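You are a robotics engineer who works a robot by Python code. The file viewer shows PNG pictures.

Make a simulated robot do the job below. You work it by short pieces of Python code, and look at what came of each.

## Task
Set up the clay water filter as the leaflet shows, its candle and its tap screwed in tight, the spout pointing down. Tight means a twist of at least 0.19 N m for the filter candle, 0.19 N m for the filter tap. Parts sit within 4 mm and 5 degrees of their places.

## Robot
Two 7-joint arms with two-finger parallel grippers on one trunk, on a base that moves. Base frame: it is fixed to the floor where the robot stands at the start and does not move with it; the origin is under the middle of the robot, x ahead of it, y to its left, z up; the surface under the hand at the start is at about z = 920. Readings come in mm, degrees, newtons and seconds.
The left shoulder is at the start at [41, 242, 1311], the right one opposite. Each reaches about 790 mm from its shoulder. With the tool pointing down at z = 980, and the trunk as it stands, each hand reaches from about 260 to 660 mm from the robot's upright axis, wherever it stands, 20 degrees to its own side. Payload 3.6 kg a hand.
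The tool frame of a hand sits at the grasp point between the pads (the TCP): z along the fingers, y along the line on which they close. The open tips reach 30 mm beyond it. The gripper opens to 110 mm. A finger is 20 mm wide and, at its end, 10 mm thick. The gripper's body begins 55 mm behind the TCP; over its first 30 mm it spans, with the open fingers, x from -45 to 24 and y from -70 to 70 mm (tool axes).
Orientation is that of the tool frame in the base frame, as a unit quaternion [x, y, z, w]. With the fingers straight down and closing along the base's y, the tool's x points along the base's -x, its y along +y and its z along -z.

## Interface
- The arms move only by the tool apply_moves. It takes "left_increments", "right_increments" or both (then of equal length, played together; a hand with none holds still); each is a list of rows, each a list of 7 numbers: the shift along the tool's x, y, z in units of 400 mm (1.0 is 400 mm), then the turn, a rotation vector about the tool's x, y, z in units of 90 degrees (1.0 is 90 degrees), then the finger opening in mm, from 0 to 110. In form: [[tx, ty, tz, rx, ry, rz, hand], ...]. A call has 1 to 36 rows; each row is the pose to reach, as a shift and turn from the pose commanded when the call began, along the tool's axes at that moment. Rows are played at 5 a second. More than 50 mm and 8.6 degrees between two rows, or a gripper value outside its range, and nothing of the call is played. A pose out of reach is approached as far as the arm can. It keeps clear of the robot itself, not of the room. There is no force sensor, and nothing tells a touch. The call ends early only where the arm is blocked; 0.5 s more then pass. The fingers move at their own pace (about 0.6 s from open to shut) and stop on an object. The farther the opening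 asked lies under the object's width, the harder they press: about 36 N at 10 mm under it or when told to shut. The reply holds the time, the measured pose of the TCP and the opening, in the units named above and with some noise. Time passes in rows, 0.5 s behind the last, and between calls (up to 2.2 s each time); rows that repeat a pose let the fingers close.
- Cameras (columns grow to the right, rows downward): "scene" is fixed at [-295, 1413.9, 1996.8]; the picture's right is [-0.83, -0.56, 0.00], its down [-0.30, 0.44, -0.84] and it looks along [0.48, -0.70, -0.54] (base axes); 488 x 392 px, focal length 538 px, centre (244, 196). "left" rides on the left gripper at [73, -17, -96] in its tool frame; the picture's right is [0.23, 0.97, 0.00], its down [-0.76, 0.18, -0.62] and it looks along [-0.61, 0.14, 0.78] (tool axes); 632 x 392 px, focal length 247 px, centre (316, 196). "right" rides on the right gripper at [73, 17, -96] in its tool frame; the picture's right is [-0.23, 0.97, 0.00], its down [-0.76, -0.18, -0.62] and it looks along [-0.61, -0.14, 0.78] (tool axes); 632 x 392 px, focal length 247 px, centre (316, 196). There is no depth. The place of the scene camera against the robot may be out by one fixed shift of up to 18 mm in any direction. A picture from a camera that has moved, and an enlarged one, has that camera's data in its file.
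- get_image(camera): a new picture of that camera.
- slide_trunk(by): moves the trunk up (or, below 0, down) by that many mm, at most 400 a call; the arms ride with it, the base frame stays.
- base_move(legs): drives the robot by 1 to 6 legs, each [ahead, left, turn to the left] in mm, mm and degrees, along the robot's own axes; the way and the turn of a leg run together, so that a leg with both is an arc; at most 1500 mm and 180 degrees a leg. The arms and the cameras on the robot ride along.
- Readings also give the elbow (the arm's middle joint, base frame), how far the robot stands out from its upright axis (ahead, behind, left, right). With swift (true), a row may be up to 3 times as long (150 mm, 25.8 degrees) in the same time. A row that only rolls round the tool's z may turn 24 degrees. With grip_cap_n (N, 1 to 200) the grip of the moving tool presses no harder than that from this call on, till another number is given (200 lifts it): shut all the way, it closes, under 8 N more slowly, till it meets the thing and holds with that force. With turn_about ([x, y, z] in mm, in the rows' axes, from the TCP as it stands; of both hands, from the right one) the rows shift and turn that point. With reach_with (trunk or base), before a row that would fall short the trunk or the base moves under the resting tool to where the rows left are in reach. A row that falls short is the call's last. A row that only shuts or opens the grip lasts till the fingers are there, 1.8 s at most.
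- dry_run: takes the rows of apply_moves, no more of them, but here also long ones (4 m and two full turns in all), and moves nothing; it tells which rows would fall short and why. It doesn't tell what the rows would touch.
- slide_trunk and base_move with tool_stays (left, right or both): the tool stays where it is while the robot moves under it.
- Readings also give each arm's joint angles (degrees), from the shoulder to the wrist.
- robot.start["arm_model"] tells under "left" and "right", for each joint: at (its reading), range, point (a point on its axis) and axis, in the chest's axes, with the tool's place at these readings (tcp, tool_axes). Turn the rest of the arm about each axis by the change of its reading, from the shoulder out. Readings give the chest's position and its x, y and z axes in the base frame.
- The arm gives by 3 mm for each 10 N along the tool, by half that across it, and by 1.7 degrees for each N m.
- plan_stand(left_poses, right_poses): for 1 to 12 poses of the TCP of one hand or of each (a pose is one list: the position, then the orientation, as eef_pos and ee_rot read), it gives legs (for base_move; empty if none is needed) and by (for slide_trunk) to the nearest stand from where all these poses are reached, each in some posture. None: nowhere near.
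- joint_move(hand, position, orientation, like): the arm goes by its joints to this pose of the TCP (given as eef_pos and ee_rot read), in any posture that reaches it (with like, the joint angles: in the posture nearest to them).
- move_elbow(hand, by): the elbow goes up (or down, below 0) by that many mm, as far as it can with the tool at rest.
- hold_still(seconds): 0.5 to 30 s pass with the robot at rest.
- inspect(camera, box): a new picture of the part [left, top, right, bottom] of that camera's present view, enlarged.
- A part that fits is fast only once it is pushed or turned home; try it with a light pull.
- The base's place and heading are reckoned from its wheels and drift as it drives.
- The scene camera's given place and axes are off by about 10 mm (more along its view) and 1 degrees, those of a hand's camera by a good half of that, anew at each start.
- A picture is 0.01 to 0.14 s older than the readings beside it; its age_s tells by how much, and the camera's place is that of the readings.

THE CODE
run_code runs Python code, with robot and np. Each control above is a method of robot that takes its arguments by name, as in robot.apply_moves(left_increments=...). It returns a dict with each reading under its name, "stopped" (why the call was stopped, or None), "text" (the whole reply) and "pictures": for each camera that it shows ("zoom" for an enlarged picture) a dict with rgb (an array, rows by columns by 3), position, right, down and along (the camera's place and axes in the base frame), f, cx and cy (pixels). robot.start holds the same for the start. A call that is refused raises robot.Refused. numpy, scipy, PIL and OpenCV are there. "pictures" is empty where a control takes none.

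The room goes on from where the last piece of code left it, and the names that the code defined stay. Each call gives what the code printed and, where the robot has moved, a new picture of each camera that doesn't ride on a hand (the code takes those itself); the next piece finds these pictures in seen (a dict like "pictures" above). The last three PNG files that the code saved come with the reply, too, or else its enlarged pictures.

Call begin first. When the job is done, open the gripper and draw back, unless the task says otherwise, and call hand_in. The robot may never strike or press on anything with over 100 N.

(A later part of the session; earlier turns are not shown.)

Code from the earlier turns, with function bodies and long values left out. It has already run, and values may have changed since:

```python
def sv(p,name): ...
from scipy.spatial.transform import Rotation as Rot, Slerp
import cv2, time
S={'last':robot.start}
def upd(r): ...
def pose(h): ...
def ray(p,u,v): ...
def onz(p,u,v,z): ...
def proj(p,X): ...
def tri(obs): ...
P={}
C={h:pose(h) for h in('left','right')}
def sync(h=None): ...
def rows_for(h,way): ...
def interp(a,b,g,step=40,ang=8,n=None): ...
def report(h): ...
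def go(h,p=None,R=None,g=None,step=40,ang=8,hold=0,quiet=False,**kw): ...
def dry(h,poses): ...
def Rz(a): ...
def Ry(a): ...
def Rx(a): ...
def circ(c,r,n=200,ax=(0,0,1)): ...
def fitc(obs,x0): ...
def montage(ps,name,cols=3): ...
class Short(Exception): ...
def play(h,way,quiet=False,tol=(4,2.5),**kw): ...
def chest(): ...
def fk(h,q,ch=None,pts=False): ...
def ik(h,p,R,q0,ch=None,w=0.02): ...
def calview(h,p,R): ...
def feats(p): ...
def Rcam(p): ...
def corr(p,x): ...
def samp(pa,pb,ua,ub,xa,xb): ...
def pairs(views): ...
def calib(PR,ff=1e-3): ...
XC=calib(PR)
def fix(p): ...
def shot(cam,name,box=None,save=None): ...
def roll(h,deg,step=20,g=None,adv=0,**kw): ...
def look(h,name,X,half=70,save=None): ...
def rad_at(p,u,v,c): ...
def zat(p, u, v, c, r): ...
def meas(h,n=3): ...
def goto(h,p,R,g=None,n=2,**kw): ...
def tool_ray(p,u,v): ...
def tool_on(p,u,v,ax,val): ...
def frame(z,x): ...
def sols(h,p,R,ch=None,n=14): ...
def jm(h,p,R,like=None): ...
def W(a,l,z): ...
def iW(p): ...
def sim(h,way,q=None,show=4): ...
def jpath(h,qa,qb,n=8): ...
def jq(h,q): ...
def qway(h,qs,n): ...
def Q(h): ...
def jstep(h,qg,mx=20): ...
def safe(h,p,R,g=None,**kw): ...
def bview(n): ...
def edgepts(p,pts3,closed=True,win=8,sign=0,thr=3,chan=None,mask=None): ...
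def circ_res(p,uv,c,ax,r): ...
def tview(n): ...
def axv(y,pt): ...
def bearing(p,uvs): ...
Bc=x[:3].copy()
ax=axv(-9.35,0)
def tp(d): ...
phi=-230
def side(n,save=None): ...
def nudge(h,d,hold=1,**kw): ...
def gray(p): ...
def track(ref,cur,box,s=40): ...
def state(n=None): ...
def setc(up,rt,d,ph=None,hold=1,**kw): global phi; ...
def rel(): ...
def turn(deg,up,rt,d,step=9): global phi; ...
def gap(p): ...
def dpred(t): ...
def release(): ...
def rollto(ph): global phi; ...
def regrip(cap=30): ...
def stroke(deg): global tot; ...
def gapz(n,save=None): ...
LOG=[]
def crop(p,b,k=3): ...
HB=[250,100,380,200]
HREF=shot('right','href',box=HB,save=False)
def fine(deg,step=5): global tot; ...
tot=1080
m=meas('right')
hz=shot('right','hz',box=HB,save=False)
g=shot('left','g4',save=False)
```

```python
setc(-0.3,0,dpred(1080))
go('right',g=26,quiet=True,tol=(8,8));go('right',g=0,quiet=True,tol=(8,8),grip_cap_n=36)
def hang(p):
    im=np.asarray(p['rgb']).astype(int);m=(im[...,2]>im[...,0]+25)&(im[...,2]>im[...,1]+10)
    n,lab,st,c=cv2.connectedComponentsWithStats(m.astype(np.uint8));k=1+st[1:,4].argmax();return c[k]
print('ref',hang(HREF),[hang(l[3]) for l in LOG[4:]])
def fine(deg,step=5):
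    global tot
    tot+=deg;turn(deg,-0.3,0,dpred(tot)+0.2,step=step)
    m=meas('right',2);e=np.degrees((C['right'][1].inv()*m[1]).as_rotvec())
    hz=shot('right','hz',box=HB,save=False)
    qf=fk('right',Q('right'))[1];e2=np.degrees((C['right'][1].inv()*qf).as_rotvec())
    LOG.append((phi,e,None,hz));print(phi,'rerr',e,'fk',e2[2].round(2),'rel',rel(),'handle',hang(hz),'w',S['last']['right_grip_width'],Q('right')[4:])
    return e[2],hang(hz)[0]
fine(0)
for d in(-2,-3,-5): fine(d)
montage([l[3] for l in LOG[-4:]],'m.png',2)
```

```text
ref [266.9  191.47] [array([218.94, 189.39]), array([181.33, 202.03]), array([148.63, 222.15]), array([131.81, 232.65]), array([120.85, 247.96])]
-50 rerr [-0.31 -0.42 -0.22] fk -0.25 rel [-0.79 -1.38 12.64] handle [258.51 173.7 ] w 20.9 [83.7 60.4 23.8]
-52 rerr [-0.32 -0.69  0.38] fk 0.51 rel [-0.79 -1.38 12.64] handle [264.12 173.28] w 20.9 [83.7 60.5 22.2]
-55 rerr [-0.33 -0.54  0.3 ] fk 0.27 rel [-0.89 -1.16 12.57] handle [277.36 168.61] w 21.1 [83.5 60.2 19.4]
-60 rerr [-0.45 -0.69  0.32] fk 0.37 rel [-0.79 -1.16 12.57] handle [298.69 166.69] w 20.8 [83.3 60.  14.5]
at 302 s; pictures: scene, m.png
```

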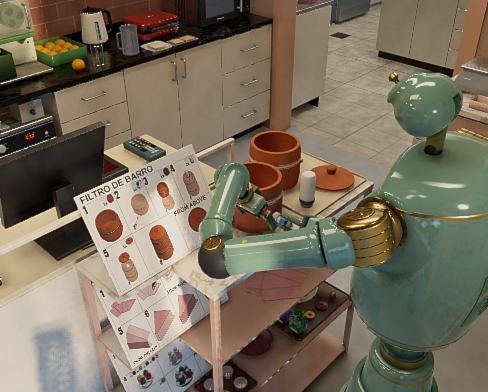

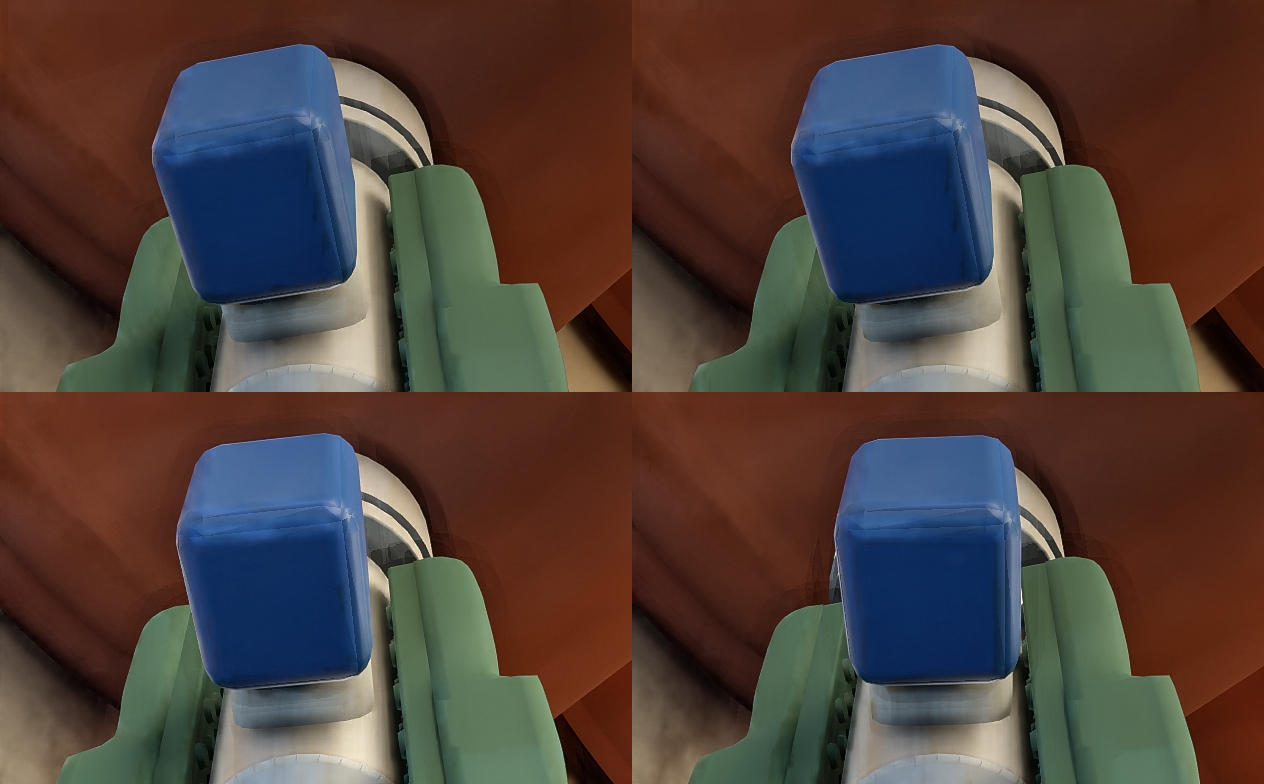

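```python
prev=None
for d in(-4,-3,-3,-2,-2,-2,-2):
    e,hx=fine(d)
    if e>2.2: break
montage([l[3] for l in LOG[-4:]],'m.png',2)
```

```text
-64 rerr [-0.24 -0.38  0.57] fk 0.65 rel [-0.69 -1.05 12.49] handle [303.67 166.24] w 20.8 [83.3 59.6 10.9]
-67 rerr [-0.34 -0.6   0.57] fk 0.58 rel [-0.69 -1.15 12.47] handle [305.5  166.54] w 20.8 [83.6 60.8  7.5]
-70 rerr [-0.31 -0.45  0.53] fk 0.65 rel [-0.69 -1.15 12.47] handle [307.21 165.88] w 20.8 [83.5 60.5  4.7]
-72 rerr [-0.34 -0.6   0.27] fk 0.22 rel [-0.59 -1.24 12.46] handle [308.26 166.15] w 20.8 [83.5 60.4  2.2]
-74 rerr [-0.27 -0.58  0.06] fk 0.12 rel [-0.49 -1.23 12.36] handle [308.4  166.14] w 20.8 [83.5 60.2  0.1]
-76 rerr [-0.23 -0.57  0.31] fk 0.29 rel [-0.49 -1.23 12.36] handle [308.43 166.24] w 20.8 [83.5 60.1 -1.7]
-78 rerr [-0.24 -0.54 -0.12] fk -0.11 rel [-0.49 -1.23 12.36] handle [308.7  166.25] w 20.8 [83.5 59.9 -4.1]
at 313 s; pictures: scene, m.png
```

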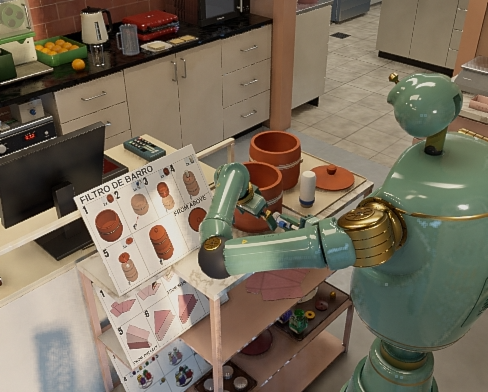

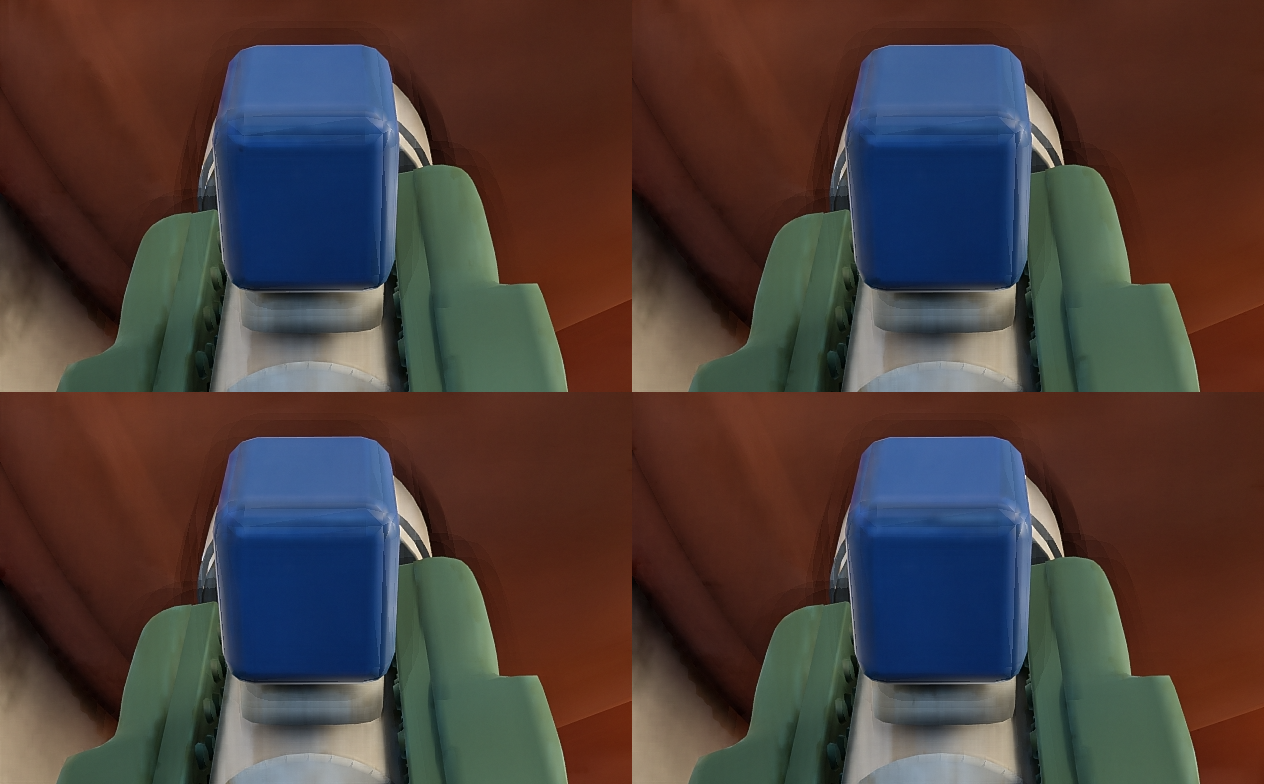

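```python
def state(n=None):
    m=meas('right',1);p=side(n or 'cur',save=None if n else False);g=shot('left','g4',save=False)
    pot=[track(P['g1'],g,b,10)[0] for b in[(420,100,500,135),(470,190,520,250),(330,20,470,80)]]
    print(f"tot={tot} phi={phi} meas={rel()} rerr={np.degrees((C['right'][1].inv()*m[1]).as_rotvec())} pot px={pot[0]-pot[2]}{pot[1]-pot[2]} q={Q('right')} w={S['last']['right_grip_width']}")
    return p
def stroke(deg,pre=0.0):
    global tot
    n=int(np.ceil(abs(deg)/95))
    for i in range(n):
        tot+=deg/n;turn(deg/n,-0.3,-0.3,dpred(tot)+pre)
    return state()
def rollto(ph):
    global phi
    if Q('right')[1]<11: upd(robot.move_elbow(hand='right',by=15))
    roll('right',ph-phi,step=20);phi=ph
tot=1063.5
o=[stroke(-113.5)]
for i in range(2):
    release();rollto(0);regrip();o.append(stroke(-180))
montage(o,'m.png',2)
```

```text
tot=950.0 phi=-191.5 meas=[ 1.81 -2.23 12.29] rerr=[ 0.89  0.36 -0.09] pot px=[ 0.28 -0.38][ 0.52 -0.06] q=[   3.5    4.6  -43.6   94.1   81.    52.3 -117.1] w=20.8
right t=322.2 pos=[315.6 215.2 975.3] err=[ 1.32  1.93 -0.59] rerr=[-0.07  0.17 -0.3 ] w=39.7 q=[18.4, 19.8, -74.4, 100.8, 83.3, 87.4, 68.6]
tot=770.0 phi=-180.0 meas=[ 1.31 -1.87  9.52] rerr=[ 0.63 -0.09 -0.07] pot px=[0.3  0.22][0.57 0.05] q=[  24.7   18.   -73.3   94.4   89.6   83.6 -107.9] w=20.9
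right t=335.6 pos=[313.3 215.9 974.8] err=[ 0.5   2.39 -1.09] rerr=[ 0.01  0.08 -0.39] w=39.8 q=[24.4, 20.7, -82.0, 100.6, 83.8, 95.7, 67.4]
tot=590.0 phi=-180.0 meas=[ 0.51 -1.91  8.5 ] rerr=[ 0.55  0.05 -0.33] pot px=[0.43 0.02][ 0.69 -0.03] q=[  31.6   19.4  -82.5   94.4   91.5   92.3 -108.2] w=20.8
at 344 s; pictures: scene, m.png
```

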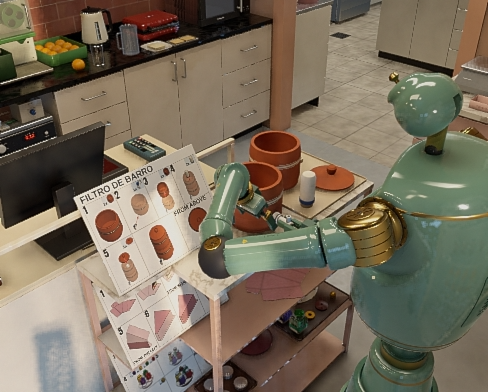

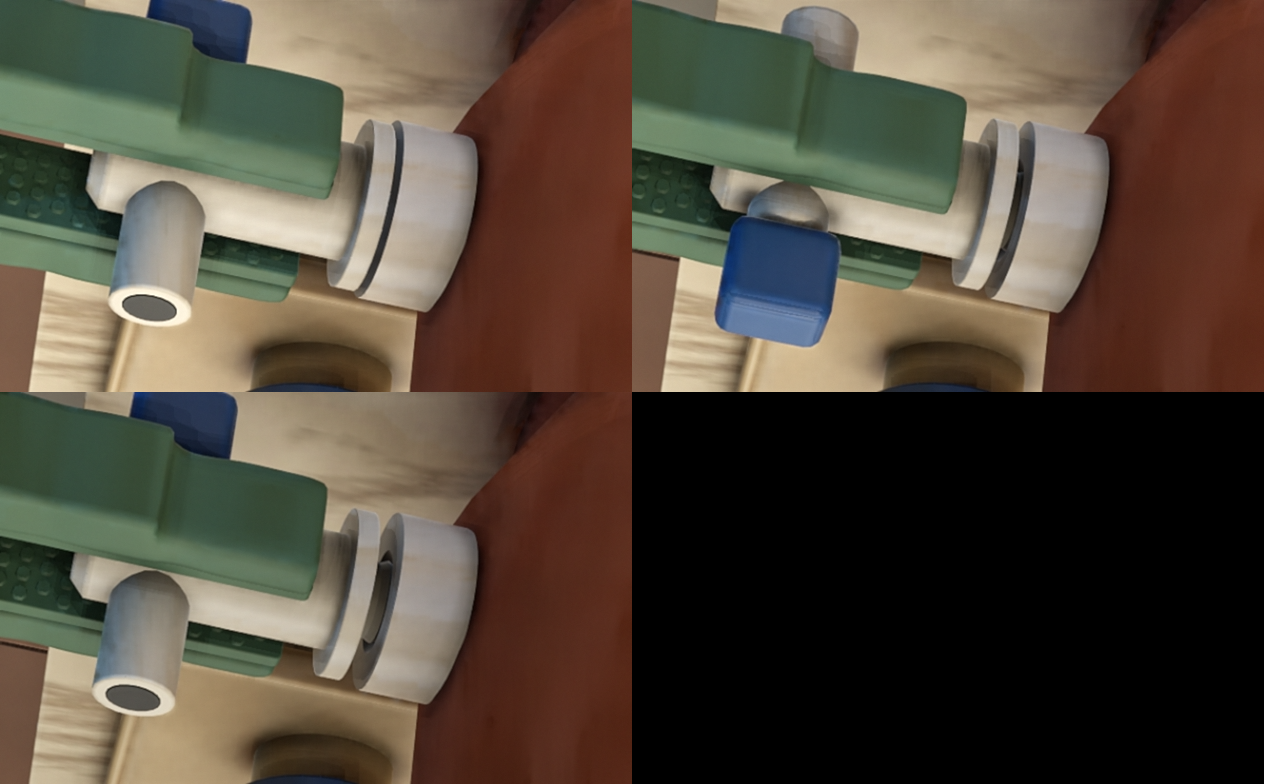

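```python
o=[]
for i in range(2):
    release();rollto(0);regrip();o.append(stroke(-180))
release();rollto(0);regrip();o.append(stroke(-215))
o.append(stroke(-23,pre=-1.5))
montage(o,'m.png',2)
```

```text
right t=348.8 pos=[310.  214.5 975. ] err=[-1.32  0.74 -0.89] rerr=[-0.32  0.11 -0.55] w=39.9 q=[30.8, 21.5, -90.1, 101.1, 84.5, 104.2, 66.2]
tot=410.0 phi=-180.0 meas=[ 1.91 -1.17  5.88] rerr=[ 0.63 -0.11 -0.4 ] pot px=[0.34 0.31][0.64 0.18] q=[  39.8   19.9  -93.4   94.9   93.4  102.2 -108.1] w=21.0
right t=363.2 pos=[310.3 215.6 975.3] err=[ 0.46  1.6  -0.59] rerr=[-0.17 -0.07 -0.22] w=40.2 q=[37.8, 21.1, -98.8, 101.2, 85.5, 112.4, 66.0]
tot=230.0 phi=-180.0 meas=[ 0.81 -1.67  2.76] rerr=[ 0.47  0.06 -0.25] pot px=[ 0.55 -0.01][ 0.87 -0.03] q=[  49.4   18.3 -105.7   95.2   96.4  113.3 -107.3] w=21.1
right t=375.9 pos=[309.  216.3 975.6] err=[ 0.64  2.06 -0.29] rerr=[ 0.09  0.07 -0.47] w=39.8 q=[48.1, 18.4, -111.3, 101.7, 86.5, 126.5, 64.3]
tot=14.999999999999972 phi=-215.0 meas=[ 0.71 -0.75  2.71] rerr=[ 0.48  0.41 -0.31] pot px=[ 0.12 -0.13][ 0.19 -0.15] q=[  62.2   12.8 -122.8   95.5  101.5  128.1 -139.8] w=20.9
tot=-8.000000000000028 phi=-238.0 meas=[-0.29 -2.99  1.53] rerr=[ 0.33  0.15 -0.5 ] pot px=[ 0.21 -0.22][0.47 0.09] q=[  63.6   11.7 -125.1   95.5  101.8  129.9 -162.3] w=20.9
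at 387 s; pictures: scene, m.png
```

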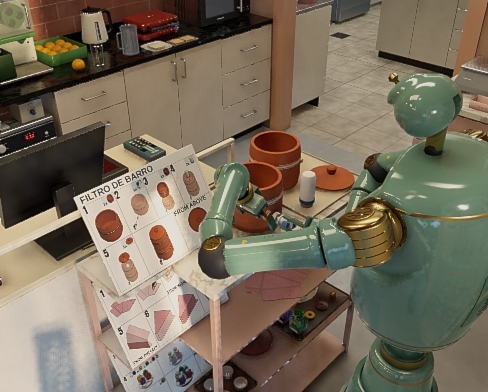

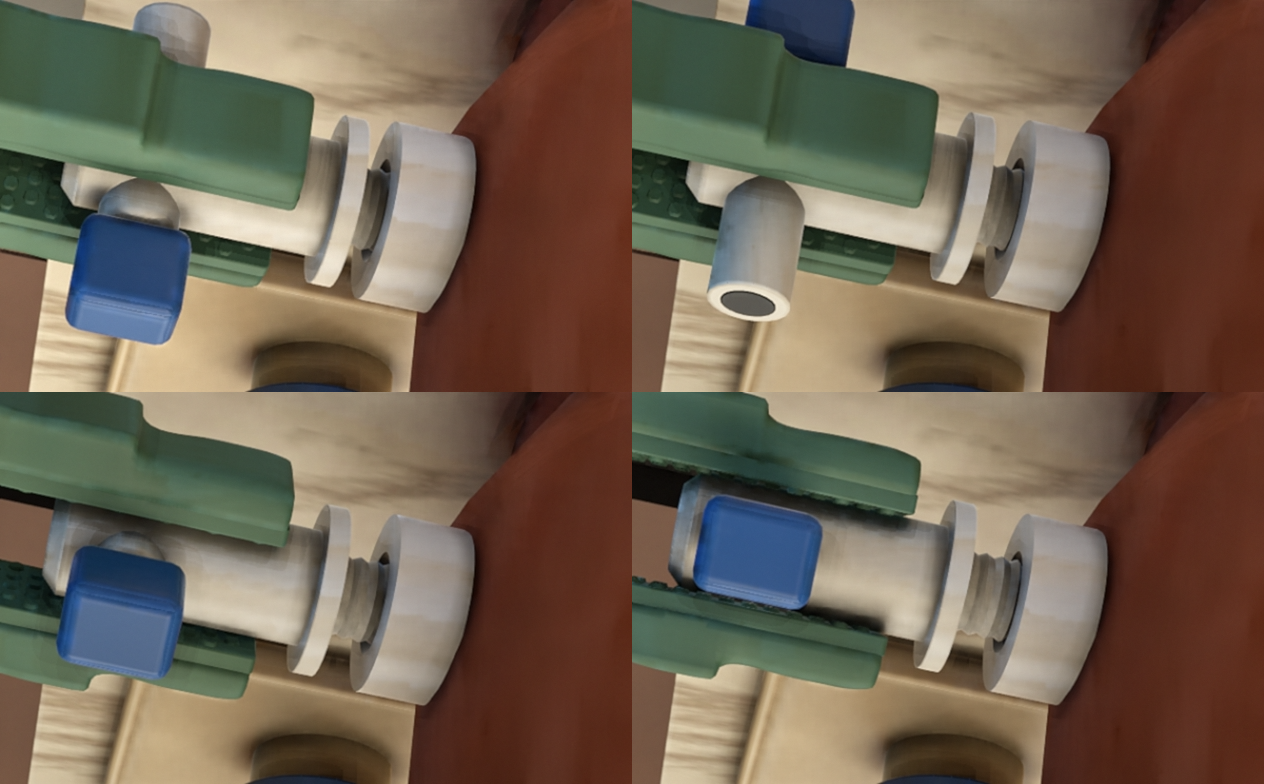

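```python
setc(-0.3,0,-2);state();setc(-0.3,0,-12,step=5);state()
upd(robot.move_elbow(hand='right',by=-110));print(Q('right'))
roll('right',-178-phi,step=10);phi=-178
a=shot('right','t8',box=[200,90,440,260],save=False)
b=state()
def spout(p):
    g=gray(p);m=(g<80).astype(np.uint8);n,lab,st,c=cv2.connectedComponentsWithStats(m)
    k=lab[100,264];return c[k]+0.5,st[k,4]
for p in(P['t7'],a):
    c,n=spout(p);X=tool_on(p,*c,0,30.3);print(c,n,X,np.degrees(np.arctan2(X[1],X[0])))
for hx,hy in((266.9,191.5),(258.5,173.7)):
    X=tool_on(HREF,hx,hy,0,27);print(X,np.degrees(np.arctan2(X[1],X[0])))
montage([P['t7'],a,b],'m.png',2)
```

```text
tot=-8.000000000000028 phi=-238.0 meas=[-0.69 -2.47 -1.63] rerr=[ 0.    0.37 -0.16] pot px=[ 0.25 -0.09][ 0.32 -0.03] q=[  63.3   11.9 -125.1   96.   101.4  130.4 -162.6] w=20.9
tot=-8.000000000000028 phi=-238.0 meas=[ -1.29  -0.98 -11.32] rerr=[ 0.01  0.18 -0.23] pot px=[ 0.2  -0.11][ 0.17 -0.02] q=[  63.1   11.8 -125.9   97.3   99.1  133.5 -164.6] w=20.9
[  26.    19.7  -78.8   97.1   88.    89.9 -167.6]
right t=392.1 pos=[344.4 210.2 975.4] err=[ 0.83  1.75 -0.19] rerr=[-0.11  0.26 -0.3 ] w=20.9 q=[25.8, 19.8, -78.5, 97.3, 88.1, 89.7, -107.7]
tot=-8.000000000000028 phi=-178 meas=[ -1.39  -0.29 -10.59] rerr=[ 0.23  0.21 -0.39] pot px=[ 0.2  -0.07][ 0.21 -0.02] q=[  25.8   19.8  -78.5   97.3   88.1   89.7 -107.9] w=20.9
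[264.68 100.43] 1321 [30.3  -1.06  2.77] -2.0059767572811382
[269.17  93.94] 1291 [30.3   0.91  6.82] 1.726291919482625
[27.    1.18 -2.06] 2.5036446611477086
[27.    0.15  1.91] 0.32387414247030233
at 393 s; pictures: scene, m.png
```

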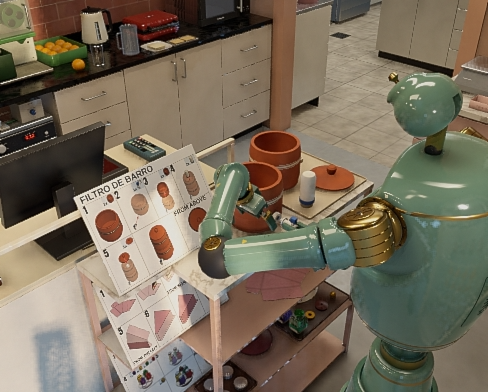

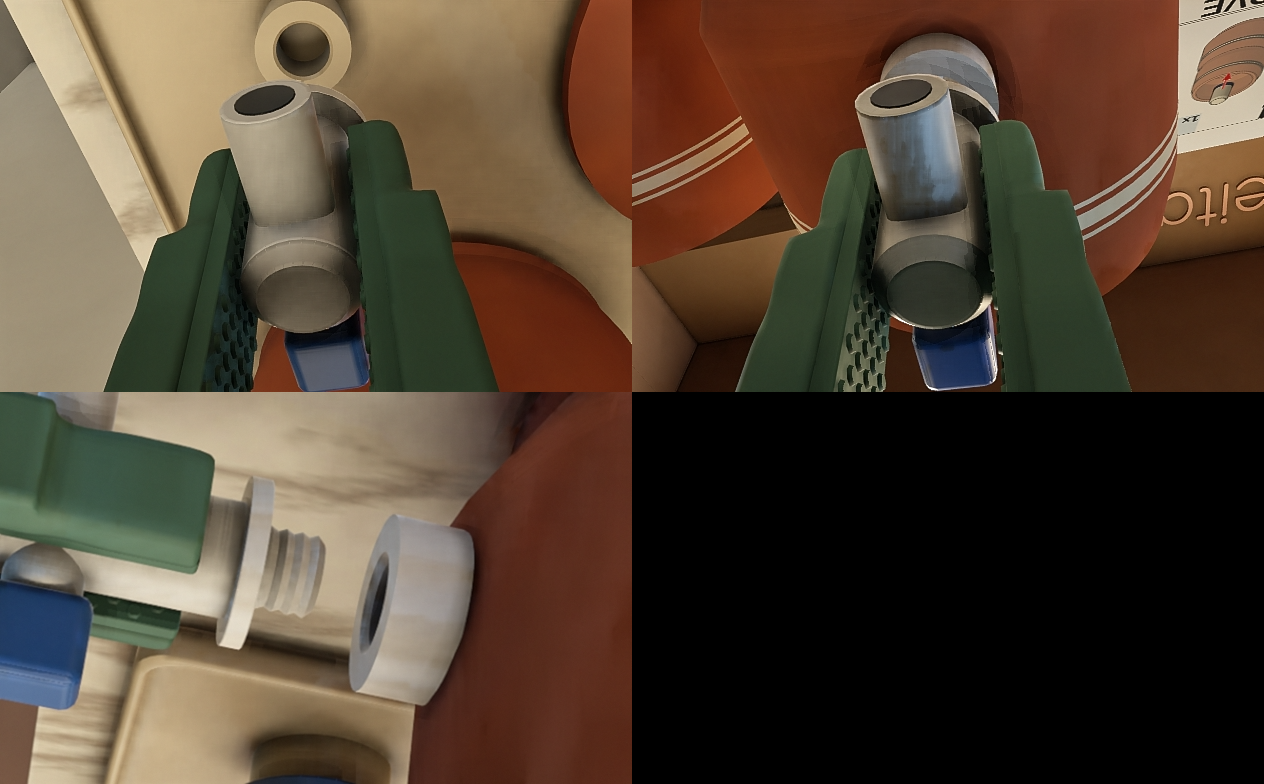

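```python
tot=0
setc(-0.3,-0.6,-8,ph=-182,step=3);setc(-0.3,-0.6,-3,step=2);o=[state()]
setc(-0.3,-0.6,-0.5,step=2);o.append(state())
montage(o,'m.png',2)
```

```text
tot=0 phi=-182 meas=[-0.79 -0.88 -3.29] rerr=[ 0.3   0.24 -0.05] pot px=[ 0.2  -0.07][0.15 0.  ] q=[  26.7   19.5  -78.1   96.1   89.3   88.5 -110.6] w=20.9
tot=0 phi=-182 meas=[-0.49 -0.31  0.04] rerr=[0.22 0.1  0.2 ] pot px=[ 0.27 -0.14][ 0.21 -0.02] q=[  26.9   19.5  -78.    95.9   89.5   88.3 -110.4] w=20.9
at 396 s; pictures: scene, m.png
```

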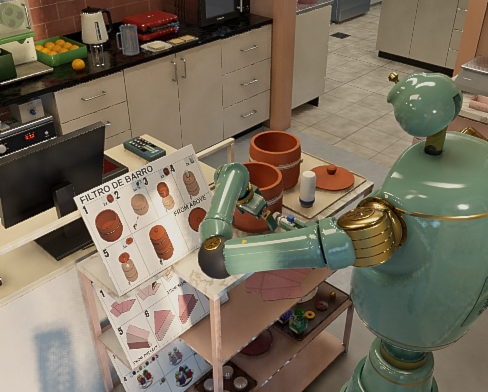

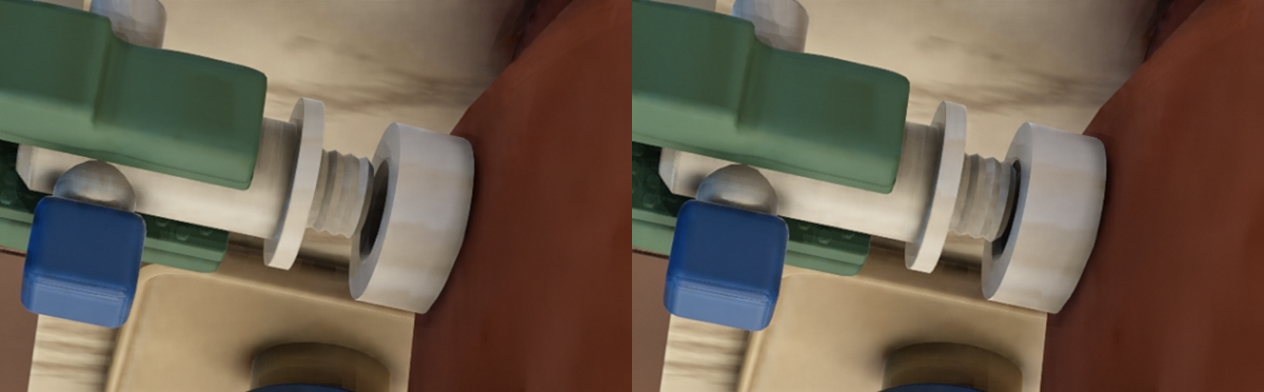

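```python
setc(1.0,0,0);o=[state()]
setc(1.0,0,2);o.append(state())
setc(0.8,0,3.5);o.append(state())
setc(0.8,0,4.5);o.append(state())
montage(o,'m.png',2)
```

```text
tot=0 phi=-182 meas=[ 0.61 -1.09  0.42] rerr=[0.14 0.09 0.12] pot px=[ 0.2  -0.14][ 0.14 -0.04] q=[  27.    19.4  -77.9   95.9   89.7   88.2 -110.5] w=20.9
tot=0 phi=-182 meas=[ 2.11 -0.24  2.69] rerr=[0.22 0.09 0.04] pot px=[ 0.31 -0.26][ 0.35 -0.11] q=[  27.2   19.4  -77.8   95.8   89.9   88.1 -110.5] w=20.9
tot=0 phi=-182 meas=[ 2.01 -0.24  2.69] rerr=[0.22 0.09 0.04] pot px=[ 0.16 -0.32][ 0.29 -0.27] q=[  27.2   19.4  -77.8   95.8   90.    88.  -110.4] w=20.9
tot=0 phi=-182 meas=[ 2.01 -0.24  2.69] rerr=[0.22 0.09 0.04] pot px=[ 0.2  -0.01][ 0.55 -0.23] q=[  27.2   19.4  -77.8   95.7   90.    88.  -110.3] w=20.9
at 400 s; pictures: scene, m.png
```

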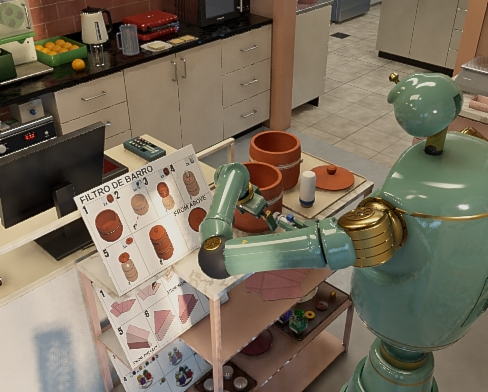

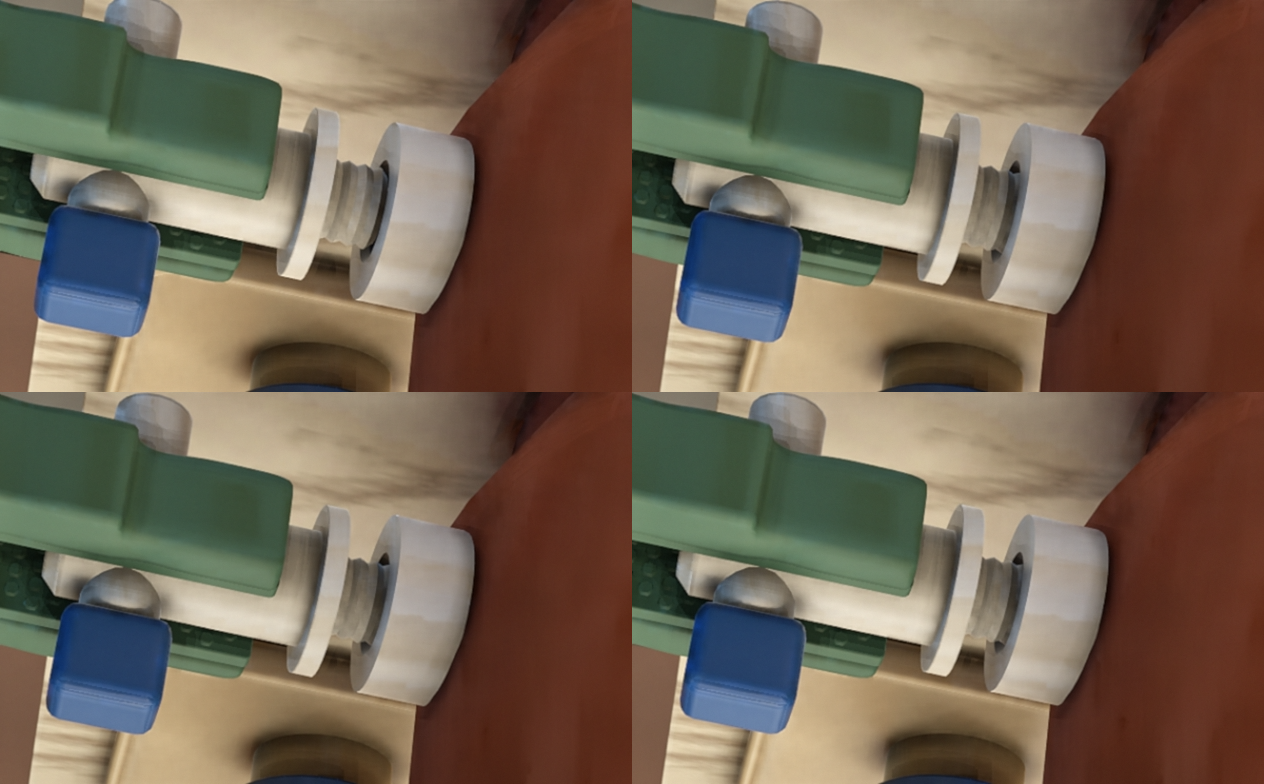

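```python
o=[]
for dg,pre,up in((32,2.0,0.8),(60,1.5,0.3),(90,1.0,-0.5),(90,0.5,-0.3)):
    tot+=dg;turn(dg,up,-0.2,dpred(tot)+pre);o.append(state());print(gap(o[-1]))
montage(o,'m.png',2)
```

```text
tot=32 phi=-150 meas=[ 1.01 -0.88  2.89] rerr=[ 0.27 -0.11 -0.31] pot px=[0.35 0.09][ 0.74 -0.13] q=[ 27.1  19.4 -77.6  95.7  89.9  87.8 -78.6] w=20.9
(array([-1.08, -0.13], dtype=float32), 0.96)
tot=92 phi=-90 meas=[-0.39  0.33  2.89] rerr=[-0.12 -0.52 -0.1 ] pot px=[-0.06 -0.21][-0.06 -0.27] q=[ 27.2  19.2 -77.7  95.2  89.6  88.  -18.3] w=20.9
(array([-0.61, -0.07], dtype=float32), 0.98)
tot=182 phi=0 meas=[-0.79 -1.67  2.76] rerr=[-0.71  0.08  0.01] pot px=[0.62 0.04][ 0.93 -0.02] q=[ 27.3  18.9 -77.8  94.7  89.6  88.2  72.1] w=20.9
(array([0.18, 0.04], dtype=float32), 0.97)
tot=272 phi=90 meas=[ 1.21 -1.79  4.06] rerr=[-0.06  0.57  0.05] pot px=[ 0.2  -0.34][ 0.39 -0.03] q=[ 27.5  18.9 -77.9  94.9  89.9  88.1 161.9] w=20.9
(array([0.94, 0.06], dtype=float32), 0.98)
at 410 s; pictures: scene, m.png
```

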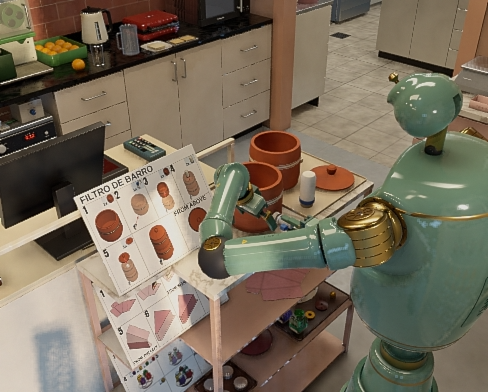

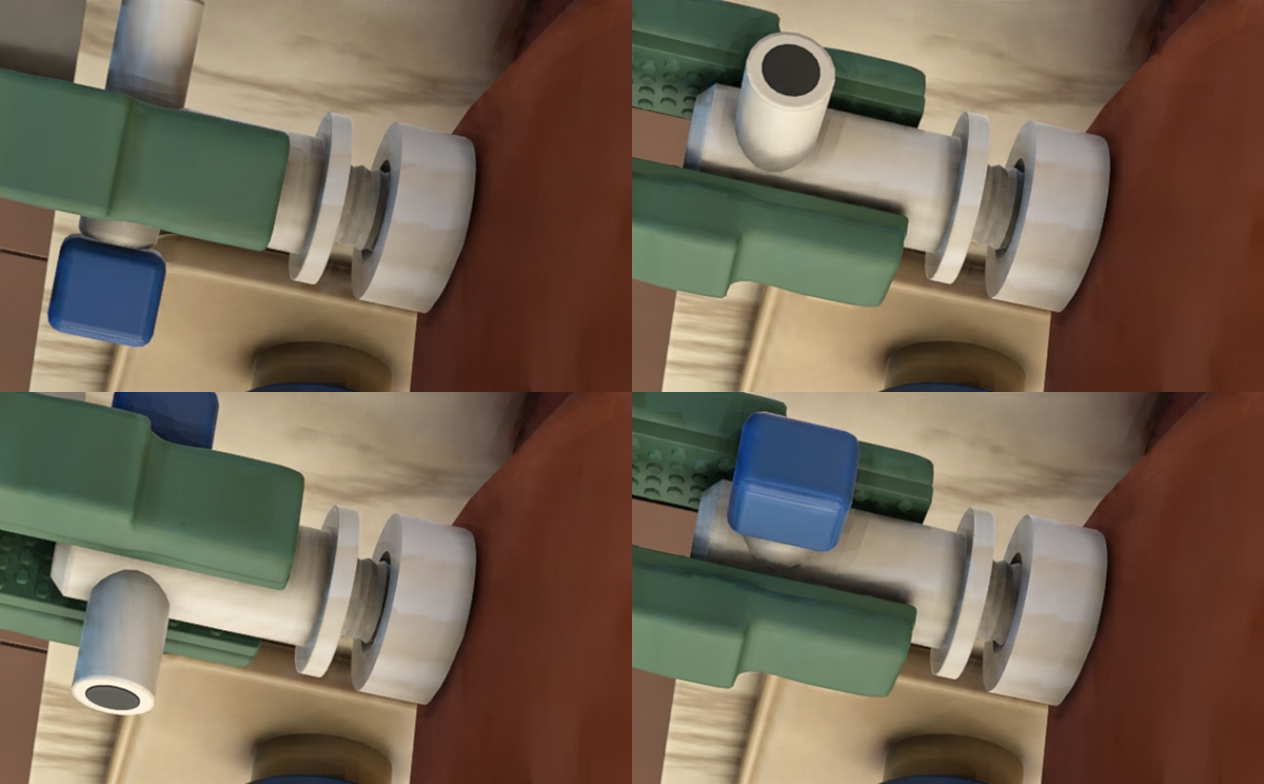

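```python
def rollto(ph):
    global phi
    q=Q('right')
    if q[2]>-60: upd(robot.move_elbow(hand='right',by=15))
    if q[2]<-95: upd(robot.move_elbow(hand='right',by=-50))
    roll('right',ph-phi,step=20);phi=ph
o=[]
for i in range(3):
    release();rollto(-90);regrip();o.append(stroke(180,0.2))
release();rollto(-90);regrip();o.append(stroke(90,0.2))
release();rollto(-180);regrip(36);o.append(stroke(150,0.2));o.append(gapz('z3',False))
montage(o,'m.png',3)
```

```text
right t=414.3 pos=[308.8 216.2 975.6] err=[ 0.1   2.01 -0.29] rerr=[-0.45  0.15 -0.41] w=39.8 q=[14.0, 18.8, -70.3, 101.6, 81.4, 83.7, -21.9]
tot=452.0 phi=90.0 meas=[ 0.71 -0.09  6.67] rerr=[0.11 0.63 0.01] pot px=[0.49 0.16][0.69 0.05] q=[ 21.9  17.4 -70.3  94.6  88.3  80.9 162.2] w=21.0
right t=427.4 pos=[311.4 216.  974.9] err=[ 1.22  2.06 -0.99] rerr=[-0.31  0.37 -0.52] w=39.6 q=[7.9, 15.9, -62.4, 101.2, 80.3, 75.0, -20.5]
tot=632.0 phi=90.0 meas=[ 0.41 -1.76  7.  ] rerr=[ 0.04  0.52 -0.46] pot px=[0.4  0.19][0.58 0.03] q=[ 17.7  15.7 -64.6  94.7  87.1  75.1 161.9] w=20.9
right t=440.5 pos=[312.  215.1 975.3] err=[ 0.34  1.4  -0.59] rerr=[-0.39  0.2  -0.46] w=39.5 q=[2.6, 12.9, -55.4, 101.4, 79.0, 66.5, -19.1]
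tot=812.0 phi=90.0 meas=[-1.19  0.08  9.33] rerr=[ 0.06  0.57 -0.05] pot px=[0.39 0.11][ 0.62 -0.06] q=[ 13.9  13.6 -59.1  94.4  85.8  69.3 163. ] w=21.0
right t=454.0 pos=[313.1 216.7 975.3] err=[-0.04  3.24 -0.59] rerr=[-0.32  0.26 -0.63] w=40.1 q=[-2.7, 8.3, -48.2, 100.9, 76.4, 57.9, -16.8]
tot=902.0 phi=0.0 meas=[ 0.71 -1.48  9.58] rerr=[-0.63  0.1  -0.24] pot px=[ 0.51 -0.14][-0.43 -0.56] q=[  7.8   9.2 -50.4  94.2  83.2  59.8  73.7] w=21.1
right t=466.1 pos=[314.7 215.  975.9] err=[0.82 1.67 0.01] rerr=[-0.4   0.11 -0.14] w=39.8 q=[3.9, 13.5, -56.6, 100.9, 79.3, 67.8, -109.0]
tot=1052.0 phi=-30.0 meas=[ 1.51 -1.07 11.37] rerr=[-0.51 -0.17  0.24] pot px=[ 0.37 -0.3 ][0.49 0.11] q=[ 14.   13.2 -58.7  93.9  85.8  68.9  43.3] w=20.8
at 474 s; pictures: scene, m.png
```

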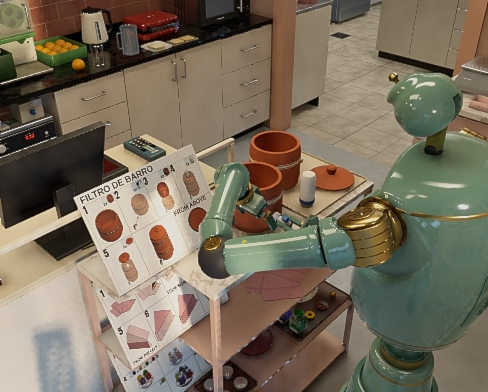

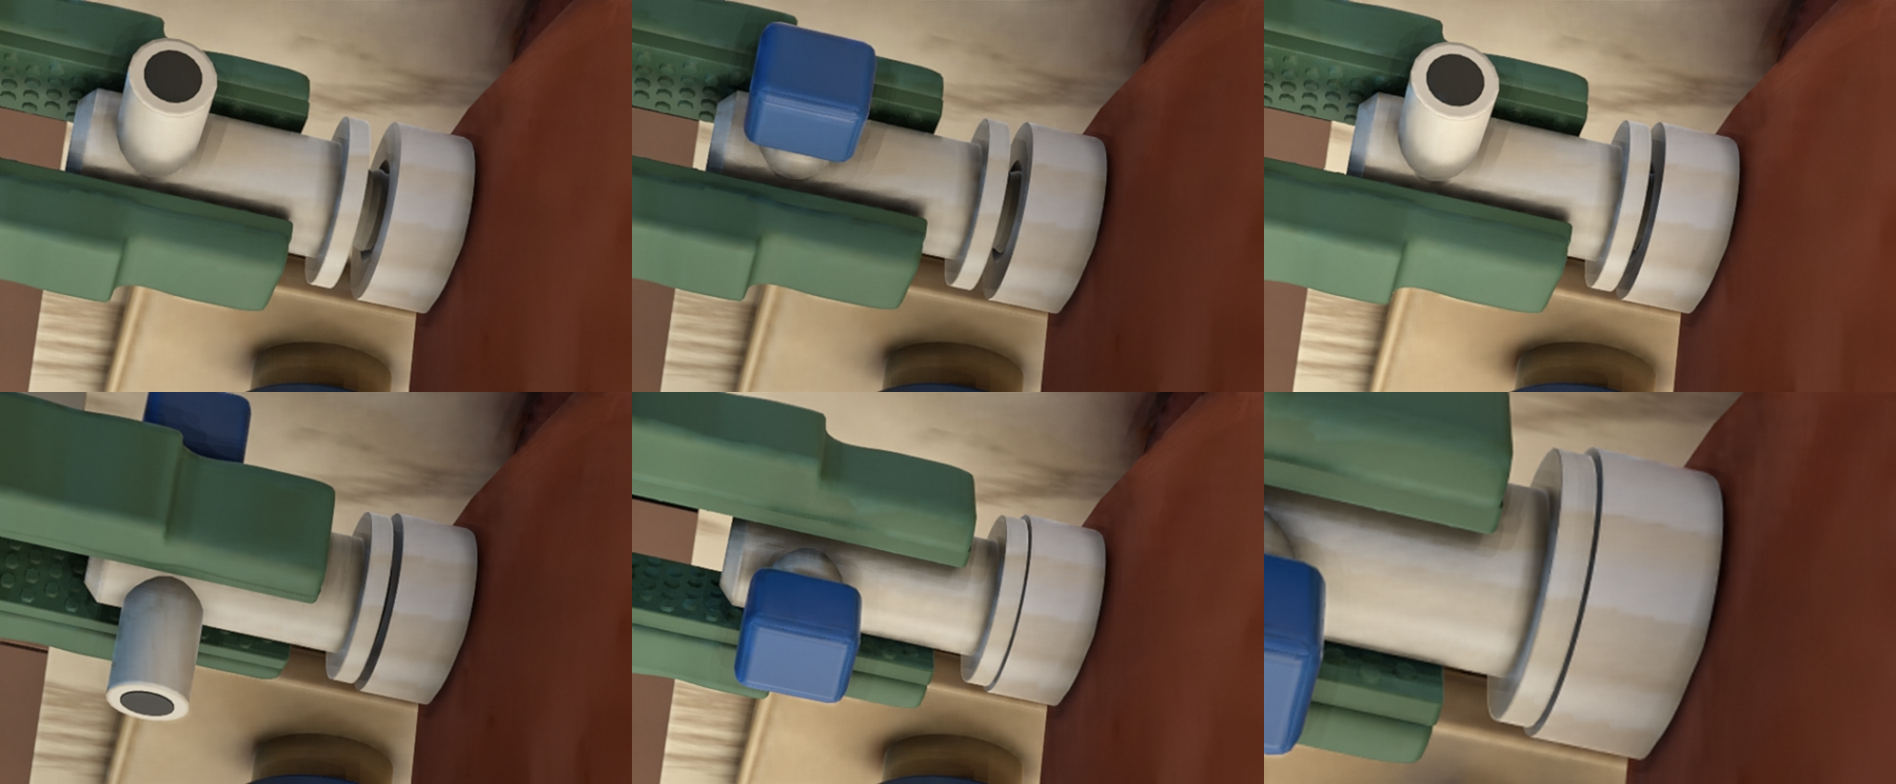

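```python
e0,h0=fine(0)
def hangle():
    X=tool_on(P['hz'],*(hang(P['hz'])),0,27);return np.degrees(np.arctan2(X[1],X[0]))
print(hangle())
a0=hangle()
for d in(4,4,3,3,3,3,3,2,2,2,2,2,2,2):
    e,hx=fine(d);print('    tap angle',round(phi+e+hangle(),2),'slip',round(hangle()-a0,2))
    if hangle()-a0<-4 or e<-1.2: break
```

```text
-30.0 rerr [-0.5  -0.18  0.4 ] fk 0.31 rel [ 1.51 -1.07 11.37] handle [269.38 194.22] w 20.8 [85.9 68.8 43.5]
1.6928275151037102
-26.0 rerr [-0.62 -0.12 -0.32] fk -0.31 rel [ 1.61 -0.97 11.39] handle [269.16 194.21] w 20.8 [85.9 68.8 46.8]
    tap angle -27.54 slip -2.91
-22.0 rerr [-0.56 -0.08 -0.42] fk -0.42 rel [ 1.61 -0.87 11.4 ] handle [269.11 194.87] w 20.8 [86.3 69.9 50.6]
    tap angle -21.6 slip -0.88
-19.0 rerr [-0.51 -0.06 -0.28] fk -0.12 rel [ 1.61 -0.77 11.42] handle [269.08 194.65] w 20.8 [86.3 69.9 53.9]
    tap angle -19.86 slip -2.28
-16.0 rerr [-0.65  0.01 -0.14] fk -0.32 rel [ 1.61 -0.77 11.42] handle [268.91 194.36] w 20.8 [86.3 69.9 56.7]
    tap angle -16.86 slip -2.42
-13.0 rerr [-0.45  0.05 -0.19] fk -0.21 rel [ 1.61 -0.67 11.44] handle [268.77 194.17] w 20.8 [86.3 69.9 59.8]
    tap angle -13.95 slip -2.45
-10.0 rerr [-0.43  0.08 -0.41] fk -0.41 rel [ 1.61 -0.67 11.44] handle [268.6  194.39] w 20.8 [86.3 69.9 62.6]
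    tap angle -11.22 slip -2.5
-7.0 rerr [-0.57  0.1  -0.64] fk -0.53 rel [ 1.71 -0.59 11.55] handle [268.28 194.76] w 20.8 [86.3 69.9 65.4]
    tap angle -6.94 slip -0.99
-5.0 rerr [-0.61  0.18 -0.55] fk -0.57 rel [ 1.51 -0.37 12.7 ] handle [262.6  193.48] w 20.8 [86.1 70.  67.6]
    tap angle -7.07 slip -3.2
-3.0 rerr [-0.32  0.25 -0.64] fk -0.51 rel [ 1.11 -0.27 12.72] handle [251.59 192.11] w 20.8 [86.2 69.8 69.9]
    tap angle -7.9 slip -5.95
at 490 s; pictures: scene, 826_zoom.png, 830_zoom.png, 834_zoom.png
```

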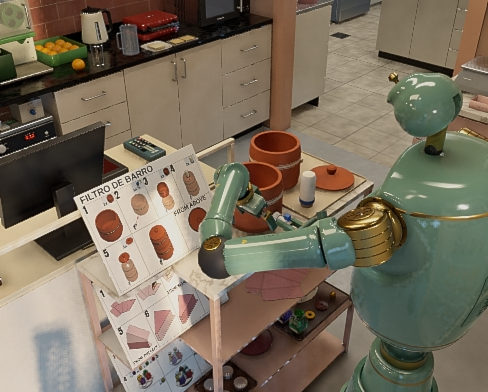

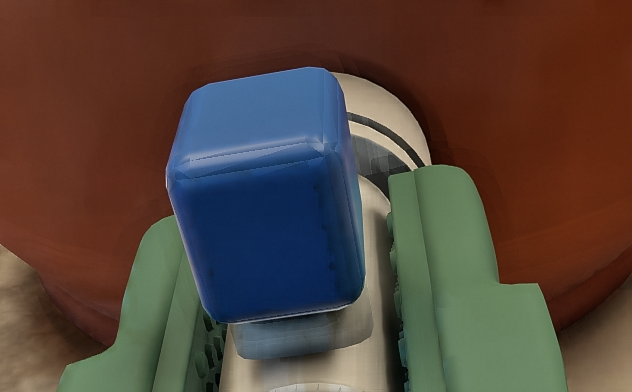

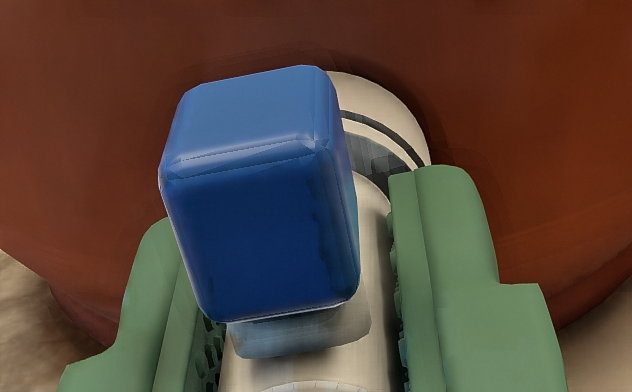

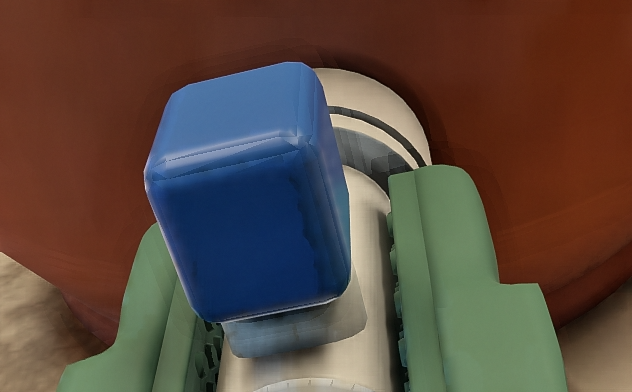

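```python
MOUNT={}
for h in('left','right'):
    ps=[p for p in P.values() if p.get('hand')==h]
    pos=np.median([p['tcp'][1].inv().apply(p['raw']['position']-p['tcp'][0]) for p in ps],0)
    Rm=Rot.from_matrix([p['tcp'][1].inv().as_matrix()@Rcam(p['raw']) for p in ps]).mean().as_matrix()
    print(h,pos,Rm.T)
    pos=np.array([73,-17 if h=='left' else 17,-96.])*0.5+pos*0.5
    o_,R_=corr(dict(position=pos,right=Rm[:,0],down=Rm[:,1],along=Rm[:,2]),XC[h]);MOUNT[h]=(o_,R_);print(o_)
def intool(p):
    o_,R_=MOUNT[p['hand']];return dict(position=o_,right=R_[:,0],down=R_[:,1],along=R_[:,2],f=p['f'],cx=p['cx'],cy=p['cy'],rgb=p['rgb'])
def tool_ray(p,u,v): return ray(intool(p),u,v)
for n in('t7','t8'):
    c,_=spout(P[n]);X=tool_on(P[n],*c,0,30.3);print(n,X,np.degrees(np.arctan2(X[1],X[0])))
for hx,hy in((266.9,191.5),(258.5,173.7),(269.4,194.2),(268.3,194.8),(262.6,193.5),(251.6,192.1)):
    X=tool_on(HREF,hx,hy,0,27);print(X,np.degrees(np.arctan2(X[1],X[0])))
for u,v in[(166,232),(201,316),(459,176)]: print(tool_on(P['t4'],u,v,2,30))
print('t7 end',tool_on(P['t7'],303,298,2,-10.5),'t8 end',tool_on(P['t8'],303,294,2,-9))
shot('right','t9',box=[200,90,440,260])
```

```text
left [ 71.58 -18.82 -95.42] [[ 0.23  0.97 -0.  ]
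 [-0.76  0.18 -0.62]
 [-0.61  0.14  0.78]]
[ 67.33 -17.07 -89.31]
right [ 72.64  16.8  -95.41] [[-0.23  0.97 -0.  ]
 [-0.76 -0.18 -0.62]
 [-0.61 -0.14  0.78]]
[ 66.89  15.31 -81.34]
t7 [30.3  -0.02  4.24] -0.038139949863021494
t8 [30.3   0.59  6.44] 1.123228520374837
[27.    1.27 -2.05] 2.7020092717692217
[27.    0.26  1.88] 0.5491691996125057
[27.    1.54 -2.67] 3.2619711327312073
[27.    1.44 -2.75] 3.0523175741672404
[27.    0.88 -2.28] 1.8711425540861482
[27.   -0.2  -1.59] -0.4164714881199823
[  9.57 -26.54  30.  ]
[ -9.89 -26.34  30.  ]
[ 9.54 26.23 30.  ]
t7 end [  0.05  -0.22 -10.5 ] t8 end [-0.42 -0.34 -9.  ]
at 490 s; pictures: t9.png
```

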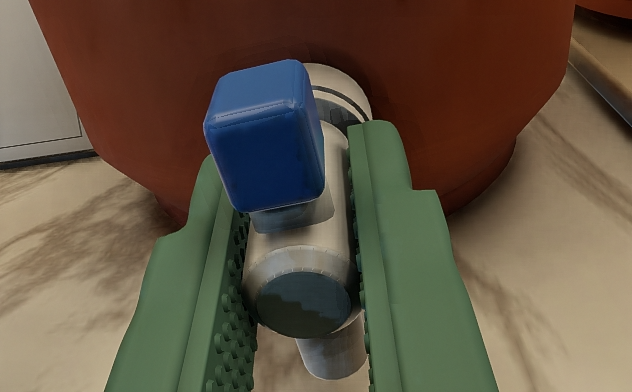

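```python
release()
def reshot(h,name,box,n=3,save=False):
    m=meas(h,n);p=shot(h,name,box=box,save=None if save else False)
    o_,R_=MOUNT[h];p['position']=m[0]+m[1].apply(o_);p['right'],p['down'],p['along']=(m[1].as_matrix()@R_).T;p['tcp']=m;p.pop('raw',None);return p
TB=[235,55,395,210]
rollto(0);a=reshot('right','u0',TB)
rollto(-180);b=reshot('right','u1',TB)
c=shot('left','u2',box=[250,110,370,190],save=False)
montage([a,b,c],'m.png',2)
```

```text
right t=491.9 pos=[314.9 215.3 973.4] err=[-0.44  2.21 -2.49] rerr=[-0.24  0.1  -0.47] w=39.5 q=[7.7, 15.6, -61.3, 100.6, 80.4, 73.4, 70.5]
right t=496.4 pos=[314.6 214.3 976.1] err=[-0.74  1.21  0.21] rerr=[-0.61  0.46 -0.22] w=39.5 q=[-1.5, 9.6, -49.3, 101.1, 77.6, 59.1, -107.5]
at 498 s; pictures: scene, m.png
```

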